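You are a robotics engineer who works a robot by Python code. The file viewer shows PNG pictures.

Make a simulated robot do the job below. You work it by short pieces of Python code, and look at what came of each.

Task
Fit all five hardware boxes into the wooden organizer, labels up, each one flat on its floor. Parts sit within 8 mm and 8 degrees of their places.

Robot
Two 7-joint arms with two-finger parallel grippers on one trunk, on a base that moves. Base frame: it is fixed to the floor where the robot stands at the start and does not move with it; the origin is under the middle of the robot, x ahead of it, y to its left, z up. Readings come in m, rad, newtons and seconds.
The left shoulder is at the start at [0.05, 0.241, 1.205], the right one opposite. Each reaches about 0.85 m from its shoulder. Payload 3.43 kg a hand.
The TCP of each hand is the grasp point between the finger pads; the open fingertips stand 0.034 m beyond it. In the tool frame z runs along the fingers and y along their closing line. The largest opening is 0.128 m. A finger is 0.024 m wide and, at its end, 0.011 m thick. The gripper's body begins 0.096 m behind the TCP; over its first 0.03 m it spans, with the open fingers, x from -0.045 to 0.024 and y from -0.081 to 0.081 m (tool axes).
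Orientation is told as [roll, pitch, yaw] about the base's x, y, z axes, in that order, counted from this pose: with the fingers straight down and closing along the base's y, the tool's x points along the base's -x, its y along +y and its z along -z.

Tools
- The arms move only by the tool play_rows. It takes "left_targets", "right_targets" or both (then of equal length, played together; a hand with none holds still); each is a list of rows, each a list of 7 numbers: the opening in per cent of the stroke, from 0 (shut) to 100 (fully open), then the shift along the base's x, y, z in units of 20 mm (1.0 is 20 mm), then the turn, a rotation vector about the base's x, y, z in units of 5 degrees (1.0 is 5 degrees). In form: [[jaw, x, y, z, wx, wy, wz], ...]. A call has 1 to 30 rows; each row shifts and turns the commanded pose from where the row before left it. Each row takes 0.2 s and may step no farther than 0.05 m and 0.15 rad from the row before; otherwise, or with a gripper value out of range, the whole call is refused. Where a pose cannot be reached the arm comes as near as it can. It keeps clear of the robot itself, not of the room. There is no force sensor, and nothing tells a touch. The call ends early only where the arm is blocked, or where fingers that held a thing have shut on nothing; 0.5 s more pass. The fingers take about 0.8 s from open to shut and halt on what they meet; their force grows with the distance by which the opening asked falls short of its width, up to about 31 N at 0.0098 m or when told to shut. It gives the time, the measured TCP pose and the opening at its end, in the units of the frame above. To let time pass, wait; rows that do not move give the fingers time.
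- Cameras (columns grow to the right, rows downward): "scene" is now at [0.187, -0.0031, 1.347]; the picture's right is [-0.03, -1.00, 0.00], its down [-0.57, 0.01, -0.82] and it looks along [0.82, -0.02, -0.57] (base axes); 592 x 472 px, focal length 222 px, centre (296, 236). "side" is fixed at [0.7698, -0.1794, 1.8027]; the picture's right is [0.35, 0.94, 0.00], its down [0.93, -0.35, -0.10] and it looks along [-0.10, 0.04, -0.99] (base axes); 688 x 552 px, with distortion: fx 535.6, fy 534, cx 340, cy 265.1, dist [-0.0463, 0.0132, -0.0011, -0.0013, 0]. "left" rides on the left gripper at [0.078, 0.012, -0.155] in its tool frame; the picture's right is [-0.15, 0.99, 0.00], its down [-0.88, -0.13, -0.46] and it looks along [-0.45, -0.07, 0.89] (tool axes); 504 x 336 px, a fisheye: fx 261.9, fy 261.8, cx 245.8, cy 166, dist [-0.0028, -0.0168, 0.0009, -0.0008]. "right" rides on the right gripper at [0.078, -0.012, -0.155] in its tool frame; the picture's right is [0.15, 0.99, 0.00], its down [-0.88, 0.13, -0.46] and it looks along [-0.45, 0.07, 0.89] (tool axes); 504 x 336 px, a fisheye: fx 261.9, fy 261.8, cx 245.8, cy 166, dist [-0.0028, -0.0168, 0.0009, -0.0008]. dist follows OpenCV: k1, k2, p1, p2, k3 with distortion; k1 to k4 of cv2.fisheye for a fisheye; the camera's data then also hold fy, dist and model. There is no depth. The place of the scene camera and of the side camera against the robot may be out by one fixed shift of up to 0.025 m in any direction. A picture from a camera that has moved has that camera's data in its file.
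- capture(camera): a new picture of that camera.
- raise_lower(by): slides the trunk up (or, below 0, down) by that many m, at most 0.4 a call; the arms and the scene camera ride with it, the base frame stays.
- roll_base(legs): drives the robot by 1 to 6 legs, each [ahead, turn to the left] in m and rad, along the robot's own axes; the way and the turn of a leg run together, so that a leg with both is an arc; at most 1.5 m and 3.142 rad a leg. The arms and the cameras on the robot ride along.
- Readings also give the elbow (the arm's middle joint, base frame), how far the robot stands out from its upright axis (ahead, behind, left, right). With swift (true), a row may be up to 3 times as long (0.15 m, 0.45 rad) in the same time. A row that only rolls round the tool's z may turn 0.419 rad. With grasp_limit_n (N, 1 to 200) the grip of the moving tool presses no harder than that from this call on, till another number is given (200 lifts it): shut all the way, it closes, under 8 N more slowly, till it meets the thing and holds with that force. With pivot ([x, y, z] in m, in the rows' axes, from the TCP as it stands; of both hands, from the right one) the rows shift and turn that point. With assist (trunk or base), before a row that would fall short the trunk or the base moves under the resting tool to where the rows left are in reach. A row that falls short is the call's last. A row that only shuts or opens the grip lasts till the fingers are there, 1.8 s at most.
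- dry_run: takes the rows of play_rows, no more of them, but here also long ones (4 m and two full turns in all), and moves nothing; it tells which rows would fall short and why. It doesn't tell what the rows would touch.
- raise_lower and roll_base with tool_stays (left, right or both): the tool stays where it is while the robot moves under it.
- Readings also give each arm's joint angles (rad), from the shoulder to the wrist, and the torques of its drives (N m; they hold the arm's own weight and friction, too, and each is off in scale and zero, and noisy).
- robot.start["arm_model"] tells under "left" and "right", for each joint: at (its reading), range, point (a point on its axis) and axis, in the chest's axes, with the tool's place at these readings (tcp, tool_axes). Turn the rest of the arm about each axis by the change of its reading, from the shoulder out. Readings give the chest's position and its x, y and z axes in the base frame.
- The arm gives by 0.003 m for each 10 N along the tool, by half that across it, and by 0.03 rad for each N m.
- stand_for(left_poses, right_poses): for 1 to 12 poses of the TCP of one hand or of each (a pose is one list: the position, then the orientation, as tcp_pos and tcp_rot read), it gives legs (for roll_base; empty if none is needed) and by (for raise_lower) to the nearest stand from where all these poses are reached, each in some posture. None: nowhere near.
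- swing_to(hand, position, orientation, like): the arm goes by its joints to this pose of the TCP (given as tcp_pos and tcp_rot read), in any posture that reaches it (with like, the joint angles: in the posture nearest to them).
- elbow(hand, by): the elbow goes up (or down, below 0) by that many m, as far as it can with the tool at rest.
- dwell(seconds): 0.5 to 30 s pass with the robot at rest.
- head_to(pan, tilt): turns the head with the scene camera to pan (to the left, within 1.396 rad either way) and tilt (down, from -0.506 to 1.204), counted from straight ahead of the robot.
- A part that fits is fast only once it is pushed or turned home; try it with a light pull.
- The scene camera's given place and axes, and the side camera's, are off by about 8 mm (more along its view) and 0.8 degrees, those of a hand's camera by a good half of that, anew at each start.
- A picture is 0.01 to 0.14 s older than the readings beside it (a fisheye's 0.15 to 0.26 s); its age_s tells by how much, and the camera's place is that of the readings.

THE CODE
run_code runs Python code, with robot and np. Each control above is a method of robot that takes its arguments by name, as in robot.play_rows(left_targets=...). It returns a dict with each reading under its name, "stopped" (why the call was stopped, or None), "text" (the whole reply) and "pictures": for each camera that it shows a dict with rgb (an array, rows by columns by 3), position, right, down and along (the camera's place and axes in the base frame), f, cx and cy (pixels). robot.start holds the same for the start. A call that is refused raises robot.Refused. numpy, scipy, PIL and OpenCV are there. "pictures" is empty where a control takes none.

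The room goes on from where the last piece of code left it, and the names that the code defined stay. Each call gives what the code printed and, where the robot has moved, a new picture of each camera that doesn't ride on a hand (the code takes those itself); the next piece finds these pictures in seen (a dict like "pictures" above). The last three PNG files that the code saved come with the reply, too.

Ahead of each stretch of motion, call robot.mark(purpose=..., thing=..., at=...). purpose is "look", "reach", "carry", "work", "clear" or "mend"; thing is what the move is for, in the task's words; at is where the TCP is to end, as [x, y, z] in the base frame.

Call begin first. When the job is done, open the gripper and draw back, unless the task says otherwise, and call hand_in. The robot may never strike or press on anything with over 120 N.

Request:
begin()

```text
The code runs in /workdir/runs/start0.
time_s: 0.0
left_tcp_pos: [0.4338, 0.0787, 1.0232]
left_tcp_rot: [-0.001, 0.001, 0.002]
left_width: 0.1279
left_joint angles: [1.752, 0.463, -1.621, 1.758, -1.405, 1.571, -1.848]
left_joint torques: [15.01, -1.34, 3.41, -0.93, -0.04, 0.1, 0.09]
left_elbow: [0.3335, 0.3594, 1.2568]
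right_tcp_pos: [0.3321, -0.1686, 1.0217]
right_tcp_rot: [0.001, -0.001, -0.001]
right_width: 0.1279
right_joint angles: [1.295, 0.773, -1.065, 2.262, -1.527, 1.932, -1.695]
right_joint torques: [8.78, 0.7, 3.0, -0.62, 0.09, 0.02, 0.03]
right_elbow: [0.2795, -0.4427, 1.1502]
trunk travel left (down, up): [-0.376, 0.025]
robot x, y, heading: [-0.0018, -0.002, -0.0]
stands out: [0.479, 0.28, 0.418, 0.514]
chest position: [0.0007, 0.0013, 1.204]
chest axes: [[1.0, 0.0, 0.0], [0.0, 1.0, 0.0], [0.0, 0.0, 1.0]]
head pan, tilt: [-0.026, 0.611]
at 0 s; pictures: scene, side
```

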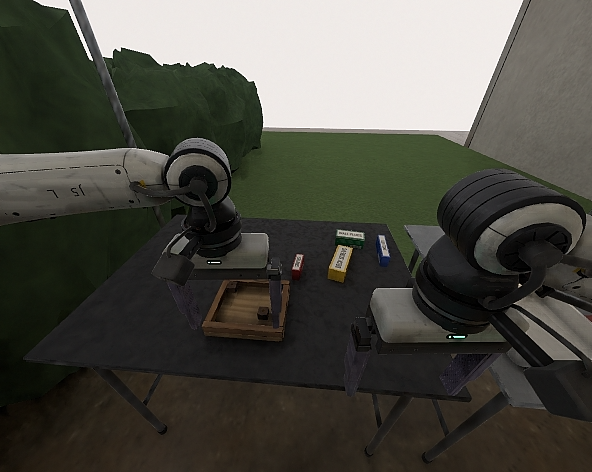

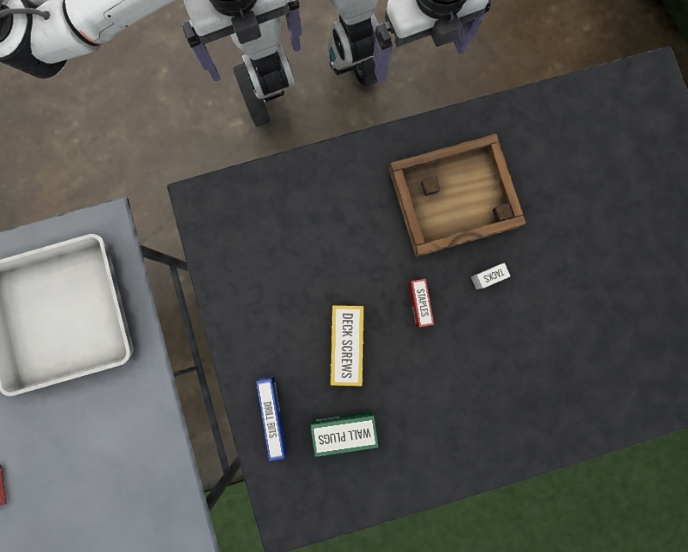

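```python
import cv2, json
from PIL import Image
print(robot.start.keys())
print(robot.start['text'])
print(json.dumps(robot.start['arm_model'], default=lambda x: np.array(x).tolist()))
P=robot.start['pictures']
for k,v in P.items():
    print(k, {a:(b if a!='rgb' else b.shape) for a,b in v.items()})
def crop(img,x0,y0,x1,y1,s,name):
    c=cv2.resize(np.ascontiguousarray(img[y0:y1,x0:x1]),None,fx=s,fy=s,interpolation=cv2.INTER_CUBIC)
    Image.fromarray(c).save(name)
crop(P['side']['rgb'],370,115,545,340,5,'a.png')
crop(P['side']['rgb'],240,270,450,480,5,'b.png')
crop(P['scene']['rgb'],180,210,410,360,5,'c.png')
```

```text
dict_keys(['stopped', 'text', 'time_s', 'left_tcp_pos', 'left_tcp_rot', 'left_width', 'left_joint angles', 'left_joint torques', 'left_elbow', 'right_tcp_pos', 'right_tcp_rot', 'right_width', 'right_joint angles', 'right_joint torques', 'right_elbow', 'trunk travel left (down, up)', 'robot x, y, heading', 'stands out', 'chest position', 'chest axes', 'head pan, tilt', 'pictures', 'arm_model'])
time_s: 0.0
left_tcp_pos: [0.4338, 0.0787, 1.0232]
left_tcp_rot: [-0.001, 0.001, 0.002]
left_width: 0.1279
left_joint angles: [1.752, 0.463, -1.621, 1.758, -1.405, 1.571, -1.848]
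left_joint torques: [15.01, -1.34, 3.41, -0.93, -0.04, 0.1, 0.09]
left_elbow: [0.3335, 0.3594, 1.2568]
right_tcp_pos: [0.3321, -0.1686, 1.0217]
right_tcp_rot: [0.001, -0.001, -0.001]
right_width: 0.1279
right_joint angles: [1.295, 0.773, -1.065, 2.262, -1.527, 1.932, -1.695]
right_joint torques: [8.78, 0.7, 3.0, -0.62, 0.09, 0.02, 0.03]
right_elbow: [0.2795, -0.4427, 1.1502]
trunk travel left (down, up): [-0.376, 0.025]
robot x, y, heading: [-0.0018, -0.002, -0.0]
stands out: [0.479, 0.28, 0.418, 0.514]
chest position: [0.0007, 0.0013, 1.204]
chest axes: [[1.0, 0.0, 0.0], [0.0, 1.0, 0.0], [0.0, 0.0, 1.0]]
head pan, tilt: [-0.026, 0.611]
{"left": {"at": [1.75249, 0.46164, -1.62124, 1.7572, -1.40569, 1.57045, -1.84848], "range": [[-1.15192, 2.96706], [-0.40143, 2.56563], [-2.56563, 2.56563], [0.03491, 2.51327], [-2.86234, 2.86234], [-2.00713, 2.00713], [-3.00197, 3.00197]], "point": [[0.05, 0.1768, 0.0], [0.05, 0.2412, 0.0], [0.1319, 0.2826, 0.015], [0.3319, 0.3614, 0.0508], [0.3774, 0.2745, 0.0541], [0.4336, 0.0784, 0.0541], [0.4337, 0.0784, -0.0009]], "axis": [[0.0, -1.0, 0.0], [-0.1806, 0.0, 0.9835], [-0.8806, -0.4455, -0.1617], [0.1583, 0.0451, -0.9864], [-0.2758, 0.9612, -0.0003], [0.9612, 0.2758, 0.0003], [-0.0005, 0.0005, 1.0]], "slides": [false, false, false, false, false, false, false], "tcp": [0.4337, 0.0783, -0.1819], "tool_axes": [[-1.0, -0.0017, -0.0005], [-0.0017, 1.0, -0.0005], [0.0005, -0.0005, -1.0]]}, "right": {"at": [1.29503, 0.77283, -1.06448, 2.26264, -1.52646, 1.9326, -1.69437], "range": [[-1.15192, 2.96706], [-0.40143, 2.56563], [-2.56563, 2.56563], [0.03491, 2.51327], [-2.86234, 2.86234], [-2.00713, 2.00713], [-3.00197, 3.00197]], "point": [[0.05, -0.1767, 0.0], [0.05, -0.2411, 0.0], [0.1141, -0.3061, -0.0181], [0.2779, -0.4451, -0.0544], [0.3087, -0.3588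, -0.0194], [0.3321, -0.1696, 0.0531], [0.3322, -0.1695, -0.0019]], "axis": [[0.0, -1.0, 0.0], [-0.2723, 0.0, -0.9622], [0.6889, -0.6982, -0.1949], [-0.0877, -0.3472, 0.9337], [0.1147, 0.9275, 0.3557], [-0.9924, 0.1228, -0.0001], [0.0003, 0.0018, -1.0]], "slides": [false, false, false, false, false, false, false], "tcp": [0.3322, -0.1691, -0.1829], "tool_axes": [[-1.0, -0.0005, -0.0003], [-0.0005, 1.0, 0.0018], [0.0003, 0.0018, -1.0]]}}
scene {'position': array([ 0.187 , -0.0031,  1.347 ]), 'right': array([-0.0262, -0.9997,  0.    ]), 'down': array([-0.574 ,  0.015 , -0.8187]), 'along': array([ 0.8184, -0.0214, -0.5742]), 'f': 222.3, 'cx': 296.0, 'cy': 236.0, 'age_s': 0.038, 'rgb': (472, 592, 3)}
right {'position': array([ 0.2537, -0.1811,  1.1786]), 'right': array([-0.1469,  0.9891,  0.0016]), 'down': array([0.8798, 0.13  , 0.4573]), 'along': array([ 0.4521,  0.0687, -0.8893]), 'f': 261.9, 'cx': 245.8, 'cy': 166.0, 'fy': 261.8, 'dist': array([-0.0028, -0.0168,  0.0009, -0.0008]), 'model': 'fisheye', 'age_s': 0.251, 'rgb': (336, 504, 3)}
left {'position': array([0.3559, 0.0914, 1.1784]), 'right': array([1.463e-01, 9.893e-01, 6.000e-04]), 'down': array([ 0.8799, -0.1304,  0.4568]), 'along': array([ 0.452 , -0.0663, -0.8896]), 'f': 261.9, 'cx': 245.8, 'cy': 166.0, 'fy': 261.8, 'dist': array([-0.0028, -0.0168,  0.0009, -0.0008]), 'model': 'fisheye', 'age_s': 0.2, 'rgb': (336, 504, 3)}
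side {'position': array([ 0.7698, -0.1794,  1.8027]), 'right': array([0.3543, 0.9351, 0.    ]), 'down': array([ 0.9301, -0.3524, -0.104 ]), 'along': array([-0.0972,  0.0368, -0.9946]), 'f': 535.6, 'cx': 340.0, 'cy': 265.1, 'fy': 534.0, 'dist': array([-0.0463,  0.0132, -0.0011, -0.0013,  0.    ]), 'model': 'radial', 'age_s': 0.114, 'rgb': (552, 688, 3)}
at 0 s; pictures: a.png, b.png, c.png
```

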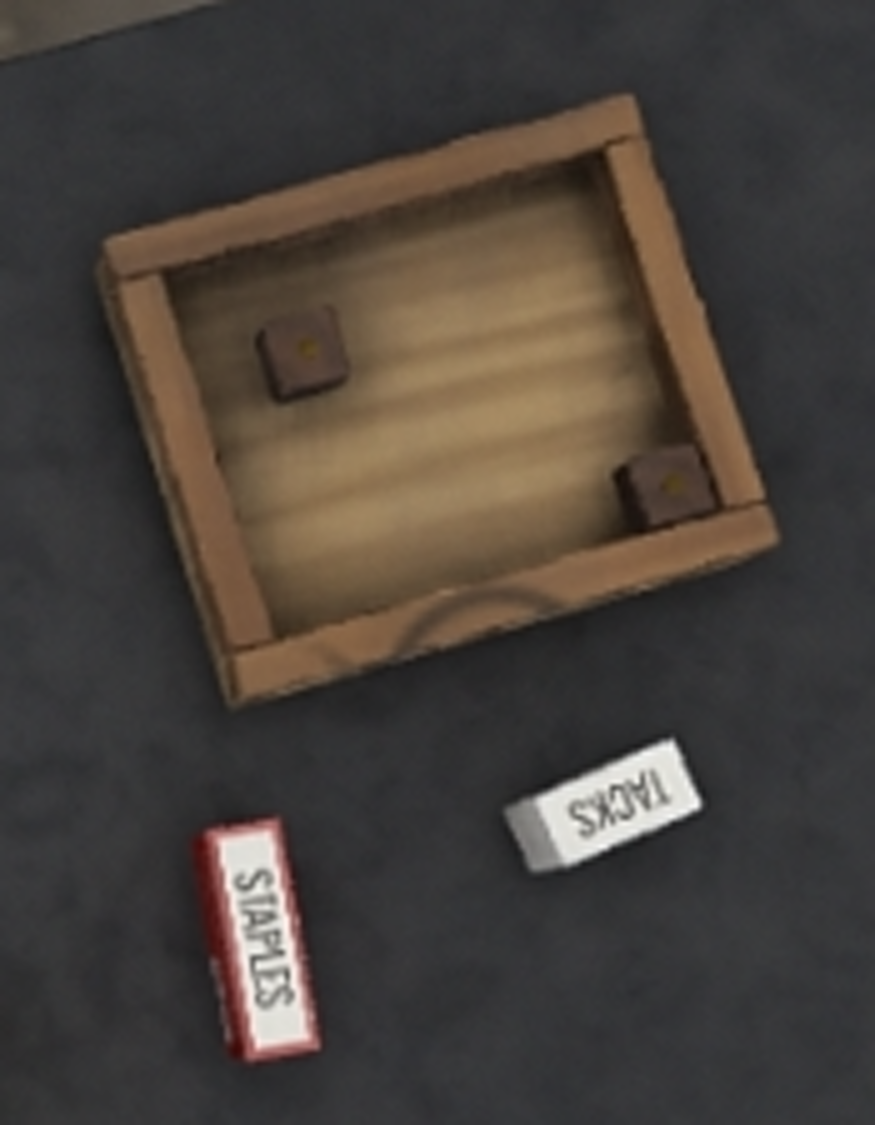

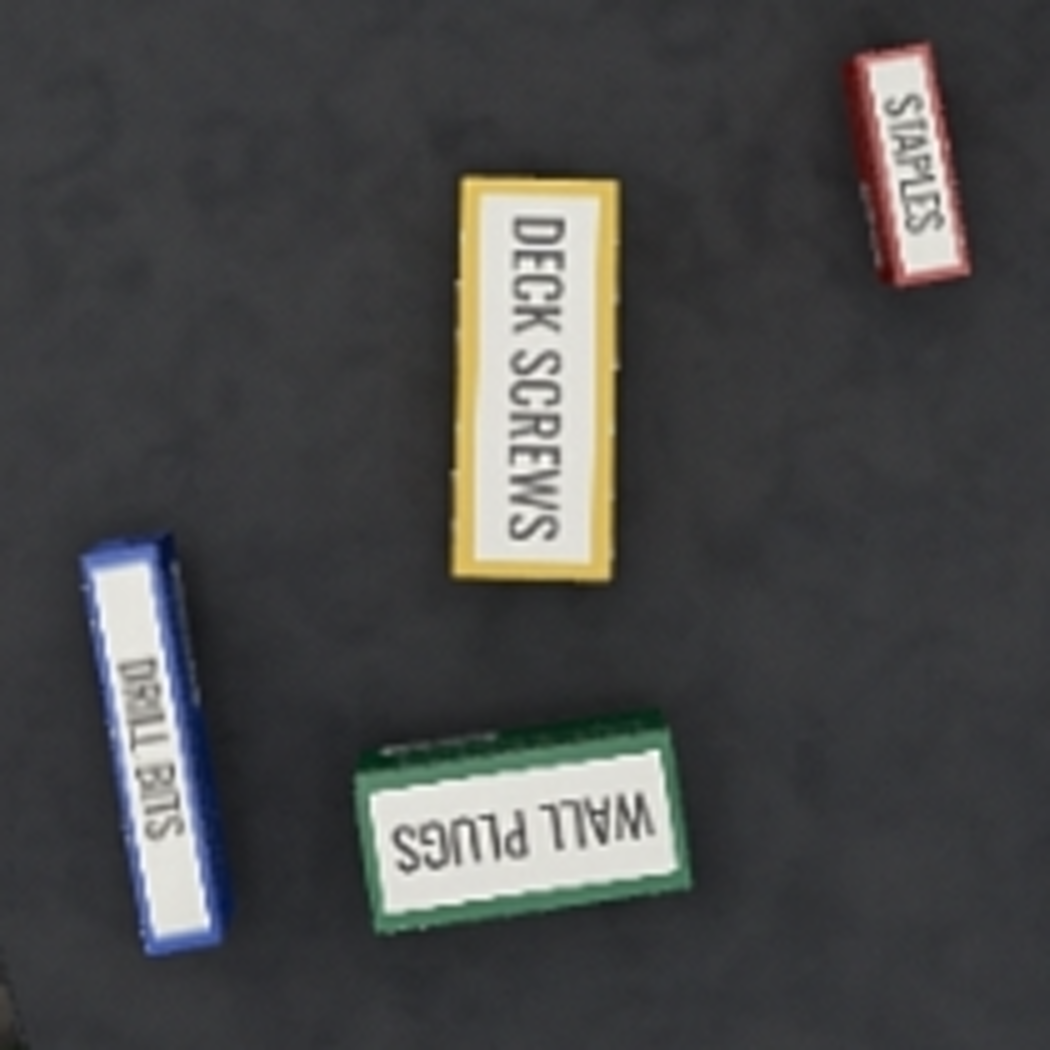

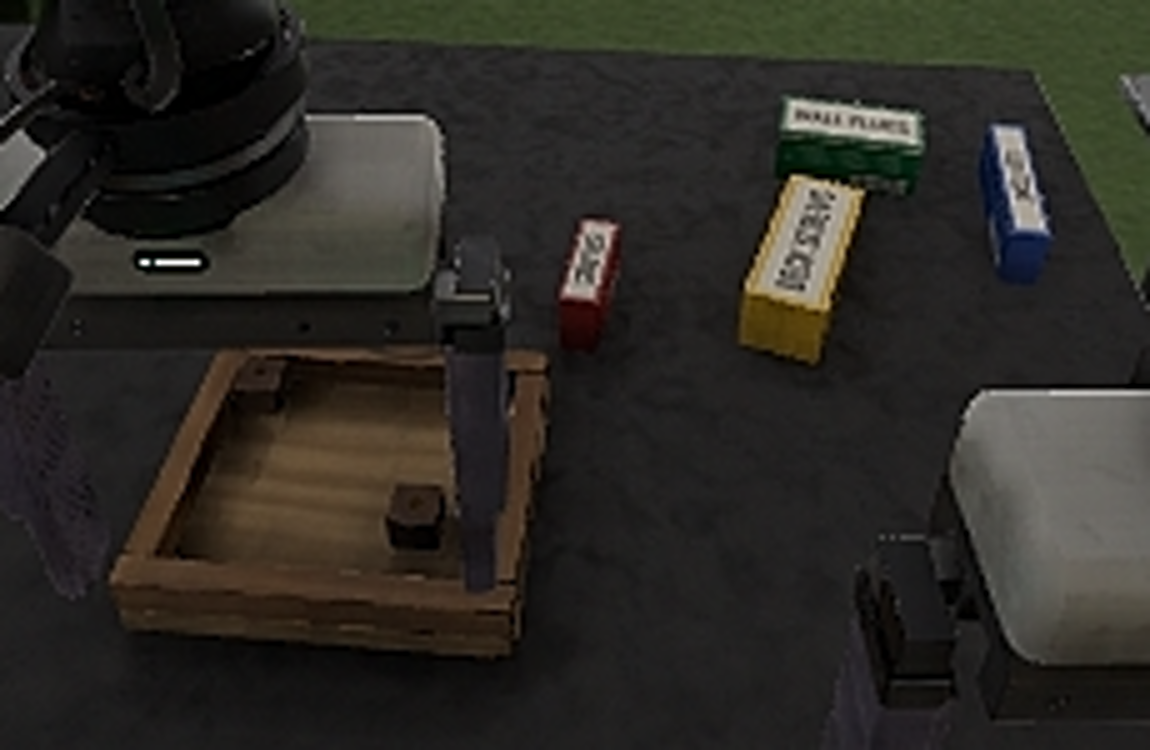

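```python
crop(P['left']['rgb'],0,0,504,336,3,'a.png')
crop(P['right']['rgb'],0,0,504,336,3,'b.png')
```

```text
at 0 s; pictures: a.png, b.png
```

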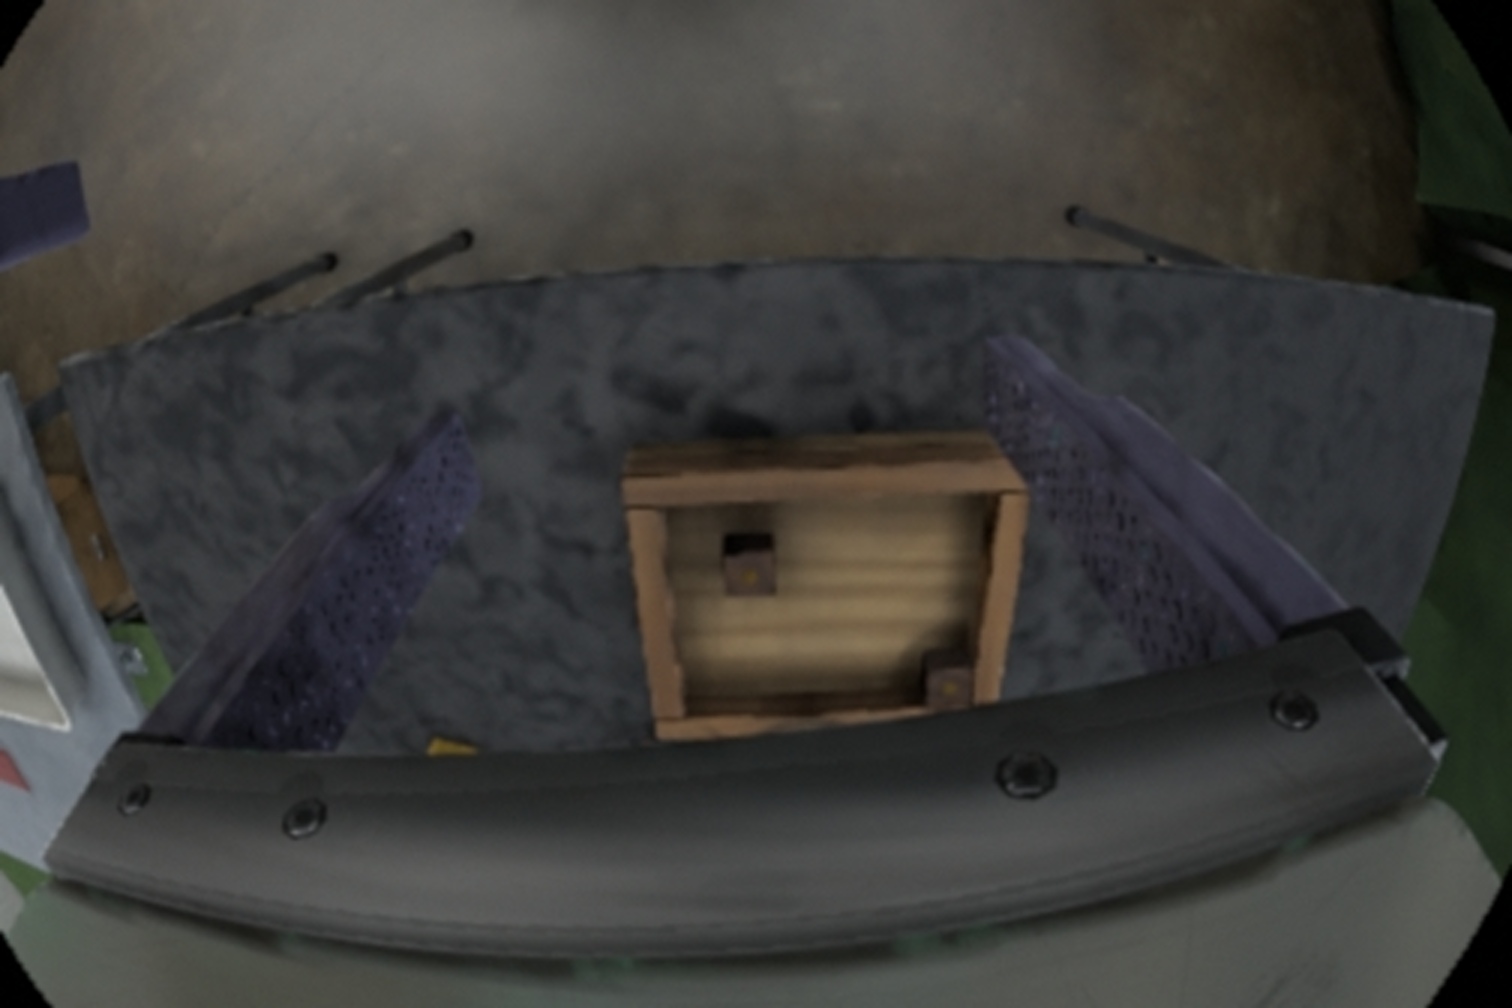

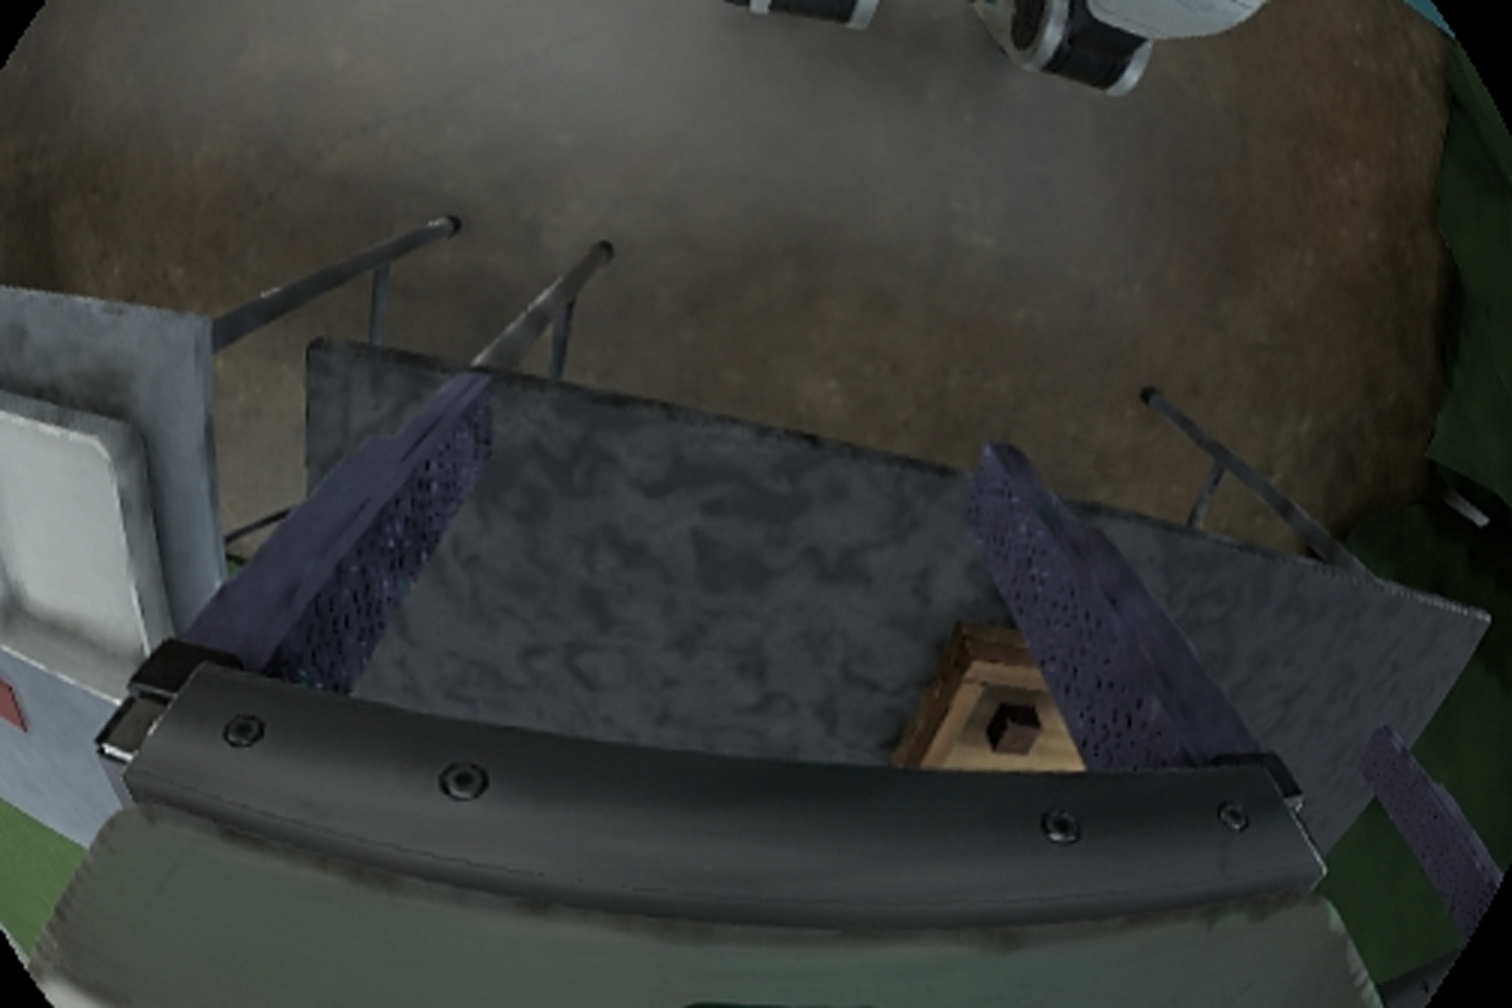

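```python
from scipy.spatial.transform import Rotation as Rot
from scipy.optimize import least_squares
np.set_printoptions(precision=4,suppress=True,linewidth=160)
def camR(c):
    M=np.array([c['right'],c['down'],c['along']],float)
    u,s,vt=np.linalg.svd(M); return u@vt
def camK(c): return np.array([[c['f'],0,c['cx']],[0,c.get('fy',c['f']),c['cy']],[0,0,1.]])
def proj(c,X):
    X=np.atleast_2d(np.array(X,float)); q=(X-np.array(c['position']))@camR(c).T
    m=c.get('model'); fx=c['f']; fy=c.get('fy',fx)
    if m=='fisheye':
        r=np.hypot(q[:,0],q[:,1]); th=np.arctan2(r,q[:,2]); k=c['dist']
        td=th*(1+k[0]*th**2+k[1]*th**4+k[2]*th**6+k[3]*th**8)
        x=q[:,0]/np.maximum(r,1e-12)*td; y=q[:,1]/np.maximum(r,1e-12)*td
    else:
        x=q[:,0]/q[:,2]; y=q[:,1]/q[:,2]
        if m=='radial':
            k1,k2,p1,p2,k3=c['dist']; r2=x*x+y*y; g=1+k1*r2+k2*r2*r2+k3*r2**3
            x,y=x*g+2*p1*x*y+p2*(r2+2*x*x), y*g+p1*(r2+2*y*y)+2*p2*x*y
    return np.c_[fx*x+c['cx'],fy*y+c['cy']]
def ray(c,uv):
    uv=np.atleast_2d(np.array(uv,float)); m=c.get('model'); fx=c['f']; fy=c.get('fy',fx)
    x=(uv[:,0]-c['cx'])/fx; y=(uv[:,1]-c['cy'])/fy
    if m=='fisheye':
        td=np.hypot(x,y); th=td.copy(); k=c['dist']
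        for _ in range(30): th=td/(1+k[0]*th**2+k[1]*th**4+k[2]*th**6+k[3]*th**8)
        d=np.c_[np.sin(th)*x/np.maximum(td,1e-12),np.sin(th)*y/np.maximum(td,1e-12),np.cos(th)]
    else:
        if m=='radial':
            p=cv2.undistortPoints(uv.reshape(-1,1,2),camK(c),np.array(c['dist'])).reshape(-1,2); x,y=p.T
        d=np.c_[x,y,np.ones_like(x)]; d/=np.linalg.norm(d,axis=1)[:,None]
    return d@camR(c)
def onz(c,uv,z):
    d=ray(c,uv); p=np.array(c['position']); t=(z-p[2])/d[:,2]; return p+d*t[:,None]
def tri(obs):
    A=np.zeros((3,3)); b=np.zeros(3)
    for c,uv in obs:
        d=ray(c,uv)[0]; M=np.eye(3)-np.outer(d,d); A+=M; b+=M@np.array(c['position'])
    X=np.linalg.solve(A,b)
    return X,[np.round(proj(c,X)[0]-np.array(uv),1) for c,uv in obs]
def Z(x,y,x0,y0,s): return (x0+(x+.5)/s-.5,y0+(y+.5)/s-.5)
A_=lambda x,y:Z(x,y,370,115,5)
B_=lambda x,y:Z(x,y,240,270,5)
C_=lambda x,y:Z(x,y,180,210,5)
L_=lambda x,y:Z(x,y,0,0,3)
S,Sc,Lc,Rc=P['side'],P['scene'],P['left'],P['right']
pts={
'org near right top':[(S,A_(105,240)),(Sc,C_(517,590)),(Lc,L_(622,478))],
'org near left top':[(S,A_(634,93)),(Sc,C_(109,575)),(Lc,L_(1020,462))],
'org far right top':[(S,A_(243,698)),(Sc,C_(548,353)),(Lc,L_(657,740))],
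'post1':[(S,A_(309,349)),(Sc,C_(416,499)),(Lc,L_(750,577)),(Rc,L_(1016,738))],
'post2':[(S,A_(674,485)),(Sc,C_(260,372)),(Lc,L_(951,689))],
'table nr':[(S,(167.5,185)),(Lc,L_(62,364)),(Rc,L_(310,342)),(Sc,(471,399))],
'table nl':[(S,(671,46)),(Lc,L_(1494,312)),(Rc,L_(1489,615)),(Sc,(25,358))],
'yellow nr':[(S,B_(462,177)),(Sc,C_(828,311))],
'yellow nl':[(S,B_(620,180)),(Sc,C_(744,293))],
'green fr':[(S,B_(377,934)),(Sc,C_(925,110))],
'green fl':[(S,B_(691,887)),(Sc,C_(782,96))],
'blue fr':[(S,B_(146,955)),(Sc,C_(1025,123))],
'red fl':[(S,B_(970,274)),(Sc,C_(582,219))],
}
for k,o in pts.items(): print(k,*tri(o))
```

```text
org near right top [0.5219 0.015  0.8206] [array([-0.8, -1.6]), array([2.6, 0.6]), array([5.1, 2.2])]
org near left top [0.5405 0.2266 0.8168] [array([-0.5, -0.5]), array([ 4.4, -0. ]), array([ 6.8, -0.4])]
org far right top [ 0.7023 -0.002   0.8153] [array([-1.9, -1.2]), array([ 2.3, -1.5]), array([ 5.3, -1.6])]
post1 [0.5914 0.0703 0.8115] [array([-1.6,  1.3]), array([ 3.9, -1. ]), array([ 4.2, -0.5]), array([ 4., -1.])]
post2 [0.6874 0.1824 0.8164] [array([-0.1, -0.4]), array([ 2.3, -1.1]), array([ 3.3, -2. ])]
table nr [ 0.3871 -0.4105  0.7626] [array([-3.9, -3.1]), array([2.8, 1.1]), array([ 4.5, -5.1]), array([ 0.9, -6.6])]
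table nl [0.4864 0.6698 0.7666] [array([1.8, 0.8]), array([-1.7, -0.6]), array([2.3, 1.1]), array([2.8, 1.5])]
yellow nr [ 0.7365 -0.1846  0.8087] [array([-1. ,  0.1]), array([-0.5, -0.1])]
yellow nl [ 0.7584 -0.1301  0.8063] [array([-1. ,  0.1]), array([-0.5, -0.1])]
green fr [ 0.981  -0.3149  0.8091] [array([-3.7,  0.1]), array([-1.6, -0.2])]
green fl [ 1.0075 -0.1991  0.8077] [array([-1.6,  0.1]), array([-0.7, -0.1])]
blue fr [ 0.9586 -0.395   0.809 ] [array([-3.4, -0. ]), array([-1.5, -0.2])]
red fl [ 0.8373 -0.0201  0.8103] [array([ 0., -0.]), array([0., 0.])]
at 0 s; pictures: none, as the robot has not moved
```

```python
tops={
'yellow':[B_(462,177),B_(620,180),B_(611,581),B_(452,575)],
'green':[B_(356,773),B_(669,726),B_(691,887),B_(377,934)],
'blue':[B_(81,554),B_(157,543),B_(222,943),B_(146,955)],
'red':[B_(855,54),B_(931,42),B_(970,274),B_(896,288)],
'white':[A_(531,796),A_(673,738),A_(704,806),A_(562,868)],
'inner':[A_(162,273),A_(607,147),A_(722,511),A_(274,640)],
'outer':[A_(105,240),A_(634,93),A_(780,542),A_(243,698)],
'post1':[A_(263,323),A_(330,304),A_(349,372),A_(283,391)],
'post2':[A_(629,461),A_(695,443),A_(716,508),A_(649,527)],
}
for k,v in tops.items():
    X=onz(S,v,0.81); e=np.roll(X,-1,0)-X
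    print(k,X.mean(0),np.linalg.norm(e,axis=1),np.degrees(np.arctan2(e[:,1],e[:,0])))
```

```text
yellow [ 0.8157 -0.1833  0.81  ] [0.0585 0.1468 0.0581 0.1457] [  68.1409  -22.2339 -112.9393  157.9106]
green [ 0.9671 -0.2457  0.81  ] [0.115  0.0582 0.1148 0.058 ] [  77.6348  -13.0909 -102.4389  167.0438]
blue [ 0.8918 -0.3618  0.81  ] [0.0281 0.1457 0.0278 0.1461] [  77.5595  -10.859  -101.7435  169.245 ]
red [ 0.792  -0.0249  0.81  ] [0.0288 0.0872 0.028  0.088 ] [  78.1874  -12.0844 -100.245   168.4633]
white [0.7917 0.1184 0.81  ] [0.0584 0.0279 0.0589 0.0292] [  91.1852    2.283   -87.5789 -178.6825]
inner [0.6228 0.1158 0.81  ] [0.1794 0.1477 0.1782 0.1471] [ 85.5759  -5.3569 -94.6098 175.113 ]
outer [0.6226 0.1157 0.81  ] [0.2134 0.1828 0.2134 0.1833] [ 85.3454  -4.9702 -94.5291 175.0129]
post1 [0.5889 0.0736 0.81  ] [0.0268 0.0273 0.0263 0.0274] [ 85.4959  -6.6106 -94.3511 174.3214]
post2 [0.6873 0.1841 0.81  ] [0.0265 0.0261 0.0269 0.0263] [ 84.6703  -4.8655 -94.8452 174.2221]
at 0 s; pictures: none, as the robot has not moved
```

```python
pcs={'Y':(2,5),'G':(2,4),'B':(1,5),'R':(1,3),'W':(1,2)}
g=np.full((5,6),'.'); g[1,1]='#'; g[4,5]='#'
def solve(g,ks):
    if not ks: print(g); return
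    k=ks[0]
    for a,b in (pcs[k],pcs[k][::-1]):
        for i in range(6-a):
            for j in range(7-b):
                if (g[i:i+a,j:j+b]=='.').all():
                    h=g.copy(); h[i:i+a,j:j+b]=k; solve(h,ks[1:])
solve(g,list(pcs))
crop(S['rgb'],150,0,520,160,4,'a.png')
print('table',onz(S,[(167.5,185),(671,46),(268,551),(687,428)],0.762))
print('wheels',onz(S,[(260,124),(250,90),(365,84)],0.08))
print('legs',onz(Sc,[(163,431),(369,455),(427,459)],0.0), onz(Lc,[L_(1073,213),L_(466,238),L_(330,262)],0.0))
print(robot.stand_for(right_poses=[[0.967,-0.246,0.83,0,0,np.radians(77)],[0.892,-0.362,0.83,0,0,np.radians(-11)],[0.58,0.15,0.86,0,0,np.radians(85)]]))
print(robot.stand_for(right_poses=[[0.967,-0.246,0.83,0,0,np.radians(-13)]]))
```

```text
[['W' 'W' 'G' 'G' 'G' 'G']
 ['R' '#' 'G' 'G' 'G' 'G']
 ['R' 'Y' 'Y' 'Y' 'Y' 'Y']
 ['R' 'Y' 'Y' 'Y' 'Y' 'Y']
 ['B' 'B' 'B' 'B' 'B' '#']]
table [[ 0.3958 -0.4053  0.762 ]
 [ 0.4822  0.6707  0.762 ]
 [ 1.1262 -0.4584  0.762 ]
 [ 1.2047  0.3755  0.762 ]]
wheels [[ 0.0631 -0.1969  0.08  ]
 [-0.0613 -0.1881  0.08  ]
 [ 0.0562  0.1813  0.08  ]]
legs [[ 0.5315  0.6117  0.    ]
 [ 0.4254 -0.3298  0.    ]
 [ 0.4063 -0.5779  0.    ]] [[ 0.5333  0.5954  0.    ]
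 [ 0.4443 -0.3464  0.    ]
 [ 0.4242 -0.5949  0.    ]]
{'stopped': None, 'text': 'legs: [[0.0, -0.321], [0.2372, 0.0], [0.0, 1.368]]\nby: -0.3', 'legs': [[0.0, -0.321], [0.2372, 0.0], [0.0, 1.368]], 'by': -0.3, 'pictures': {}}
{'stopped': None, 'text': 'legs: [[0.0, -0.321], [0.2372, 0.0], [0.0, 1.368]]\nby: -0.3', 'legs': [[0.0, -0.321], [0.2372, 0.0], [0.0, 1.368]], 'by': -0.3, 'pictures': {}}
at 0 s; pictures: scene, side, a.png
```

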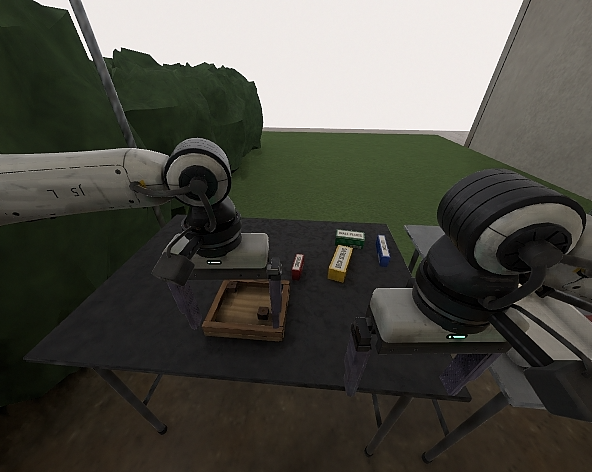

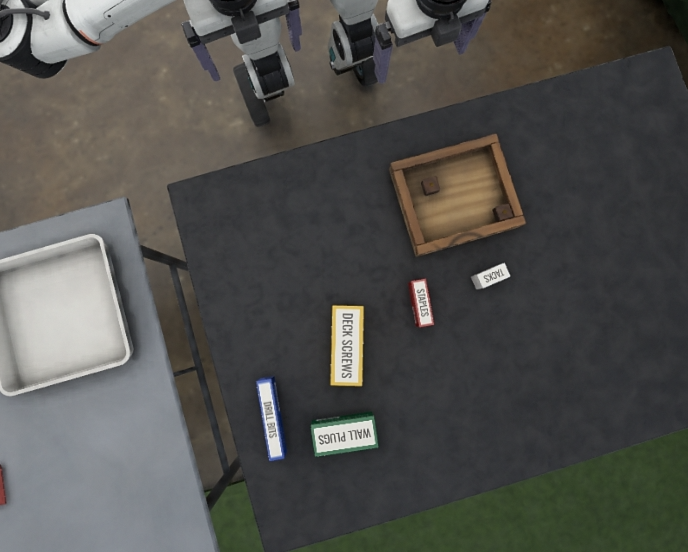

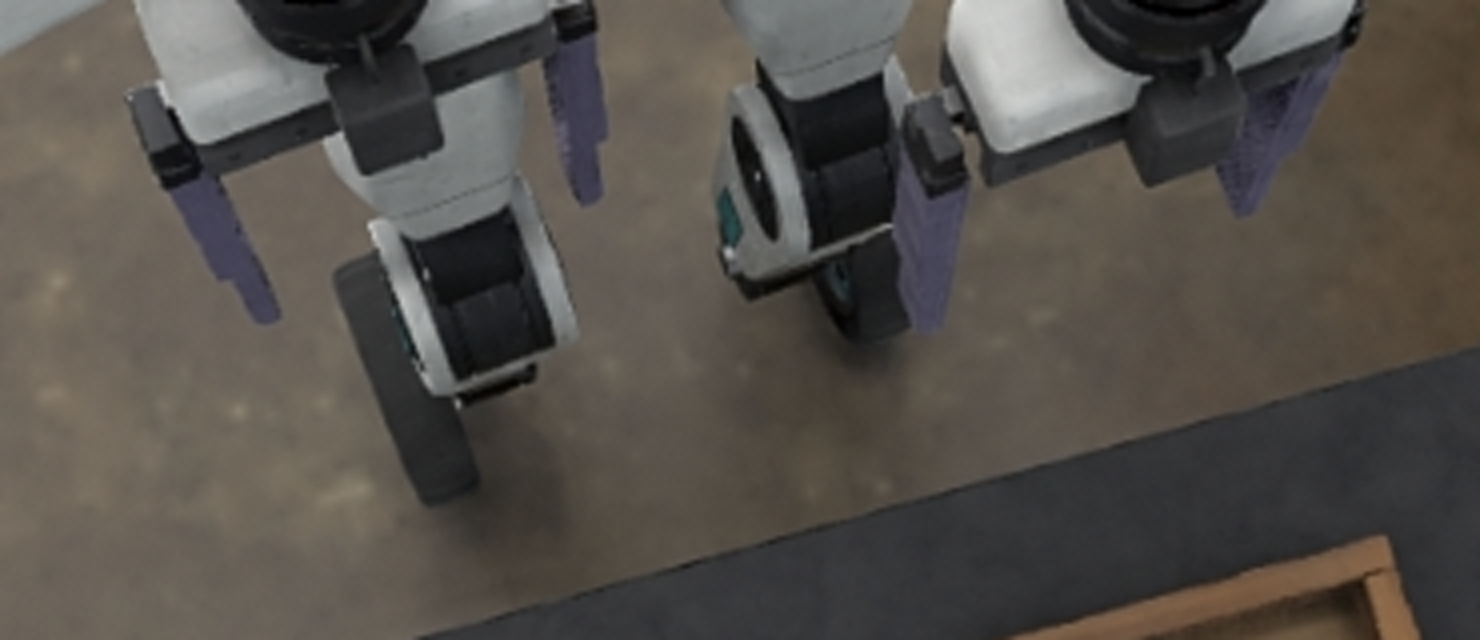

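```python
robot.mark(purpose="look",thing="table edge and wooden organizer",at=[0.3321,-0.1686,1.0217])
r=robot.head_to(pan=-0.026,tilt=1.18)
print(r['text']); print(r['pictures'].keys())
c=robot.capture(camera='scene'); Sc2=c['pictures']['scene']
print({a:(b if a!='rgb' else b.shape) for a,b in Sc2.items()})
crop(Sc2['rgb'],0,0,592,472,2,'a.png')
print(tri([(S,Z(490,290,150,0,4)),(Rc,L_(810,5))]))
print(tri([(S,Z(850,200,150,0,4)),(Rc,L_(1095,55))]))
```

```text
time_s: 1.4
left_tcp_pos: [0.4338, 0.0787, 1.0231]
left_tcp_rot: [-0.001, 0.001, 0.002]
left_width: 0.1279
left_joint angles: [1.752, 0.463, -1.621, 1.758, -1.405, 1.571, -1.848]
left_joint torques: [14.75, -1.05, 3.34, -0.72, -0.03, 0.03, 0.08]
left_elbow: [0.3335, 0.3594, 1.2568]
right_tcp_pos: [0.3321, -0.1686, 1.0217]
right_tcp_rot: [0.001, -0.001, -0.001]
right_width: 0.1279
right_joint angles: [1.295, 0.773, -1.065, 2.262, -1.527, 1.932, -1.695]
right_joint torques: [9.04, 0.6, 2.85, -0.39, 0.08, 0.0, 0.05]
right_elbow: [0.2795, -0.4427, 1.1502]
trunk travel left (down, up): [-0.376, 0.025]
robot x, y, heading: [-0.0018, -0.002, -0.0]
stands out: [0.479, 0.28, 0.418, 0.514]
chest position: [0.0007, 0.0013, 1.204]
chest axes: [[1.0, 0.0, 0.0], [0.0, 1.0, 0.0], [0.0, 0.0, 1.0]]
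head pan, tilt: [-0.026, 1.178]
dict_keys([])
{'position': array([ 0.1411, -0.0019,  1.2922]), 'right': array([-0.0262, -0.9997,  0.    ]), 'down': array([-0.9236,  0.0242, -0.3825]), 'along': array([ 0.3824, -0.01  , -0.9239]), 'f': 222.3, 'cx': 296.0, 'cy': 236.0, 'age_s': 0.045, 'rgb': (472, 592, 3)}
(array([ 0.1475, -0.1307,  0.5607]), [array([-4. ,  1.8]), array([4.8, 0.6])])
(array([0.1088, 0.1378, 0.4429]), [array([ 1. , -1.9]), array([-1.7,  0.6])])
at 1 s; pictures: scene, side, a.png
```

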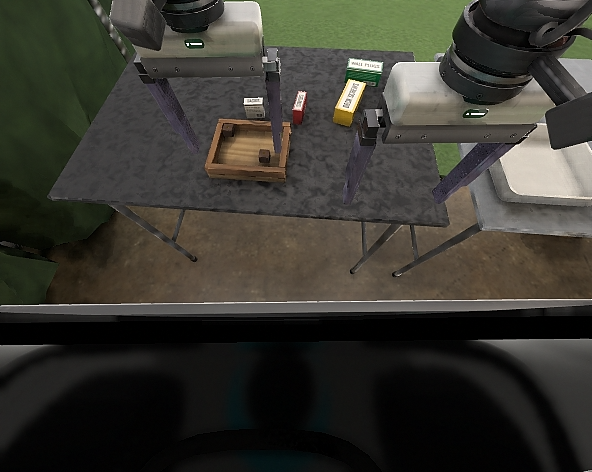

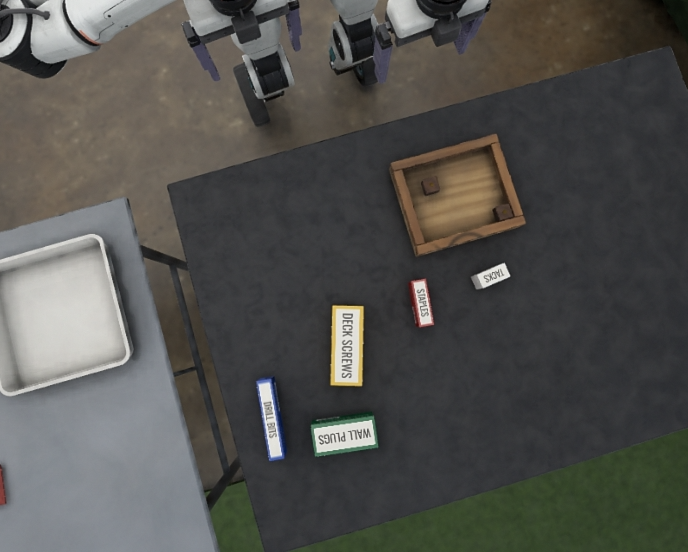

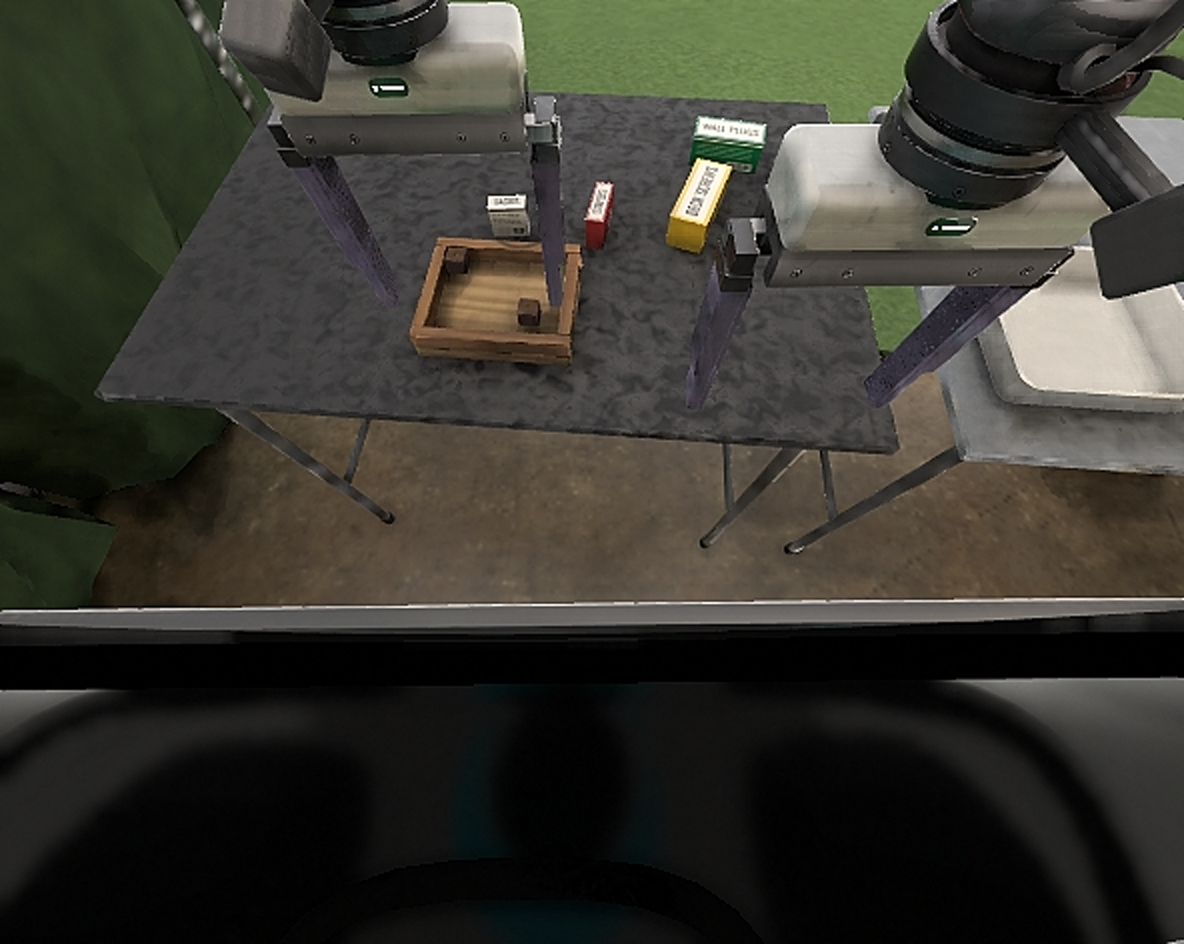

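```python
crop(Sc2['rgb'],195,80,320,190,10,'a.png')
crop(Sc2['rgb'],285,50,395,135,10,'b.png')
crop(Lc['rgb'],195,135,355,255,8,'c.png')
```

```text
at 1 s; pictures: a.png, b.png, c.png
```

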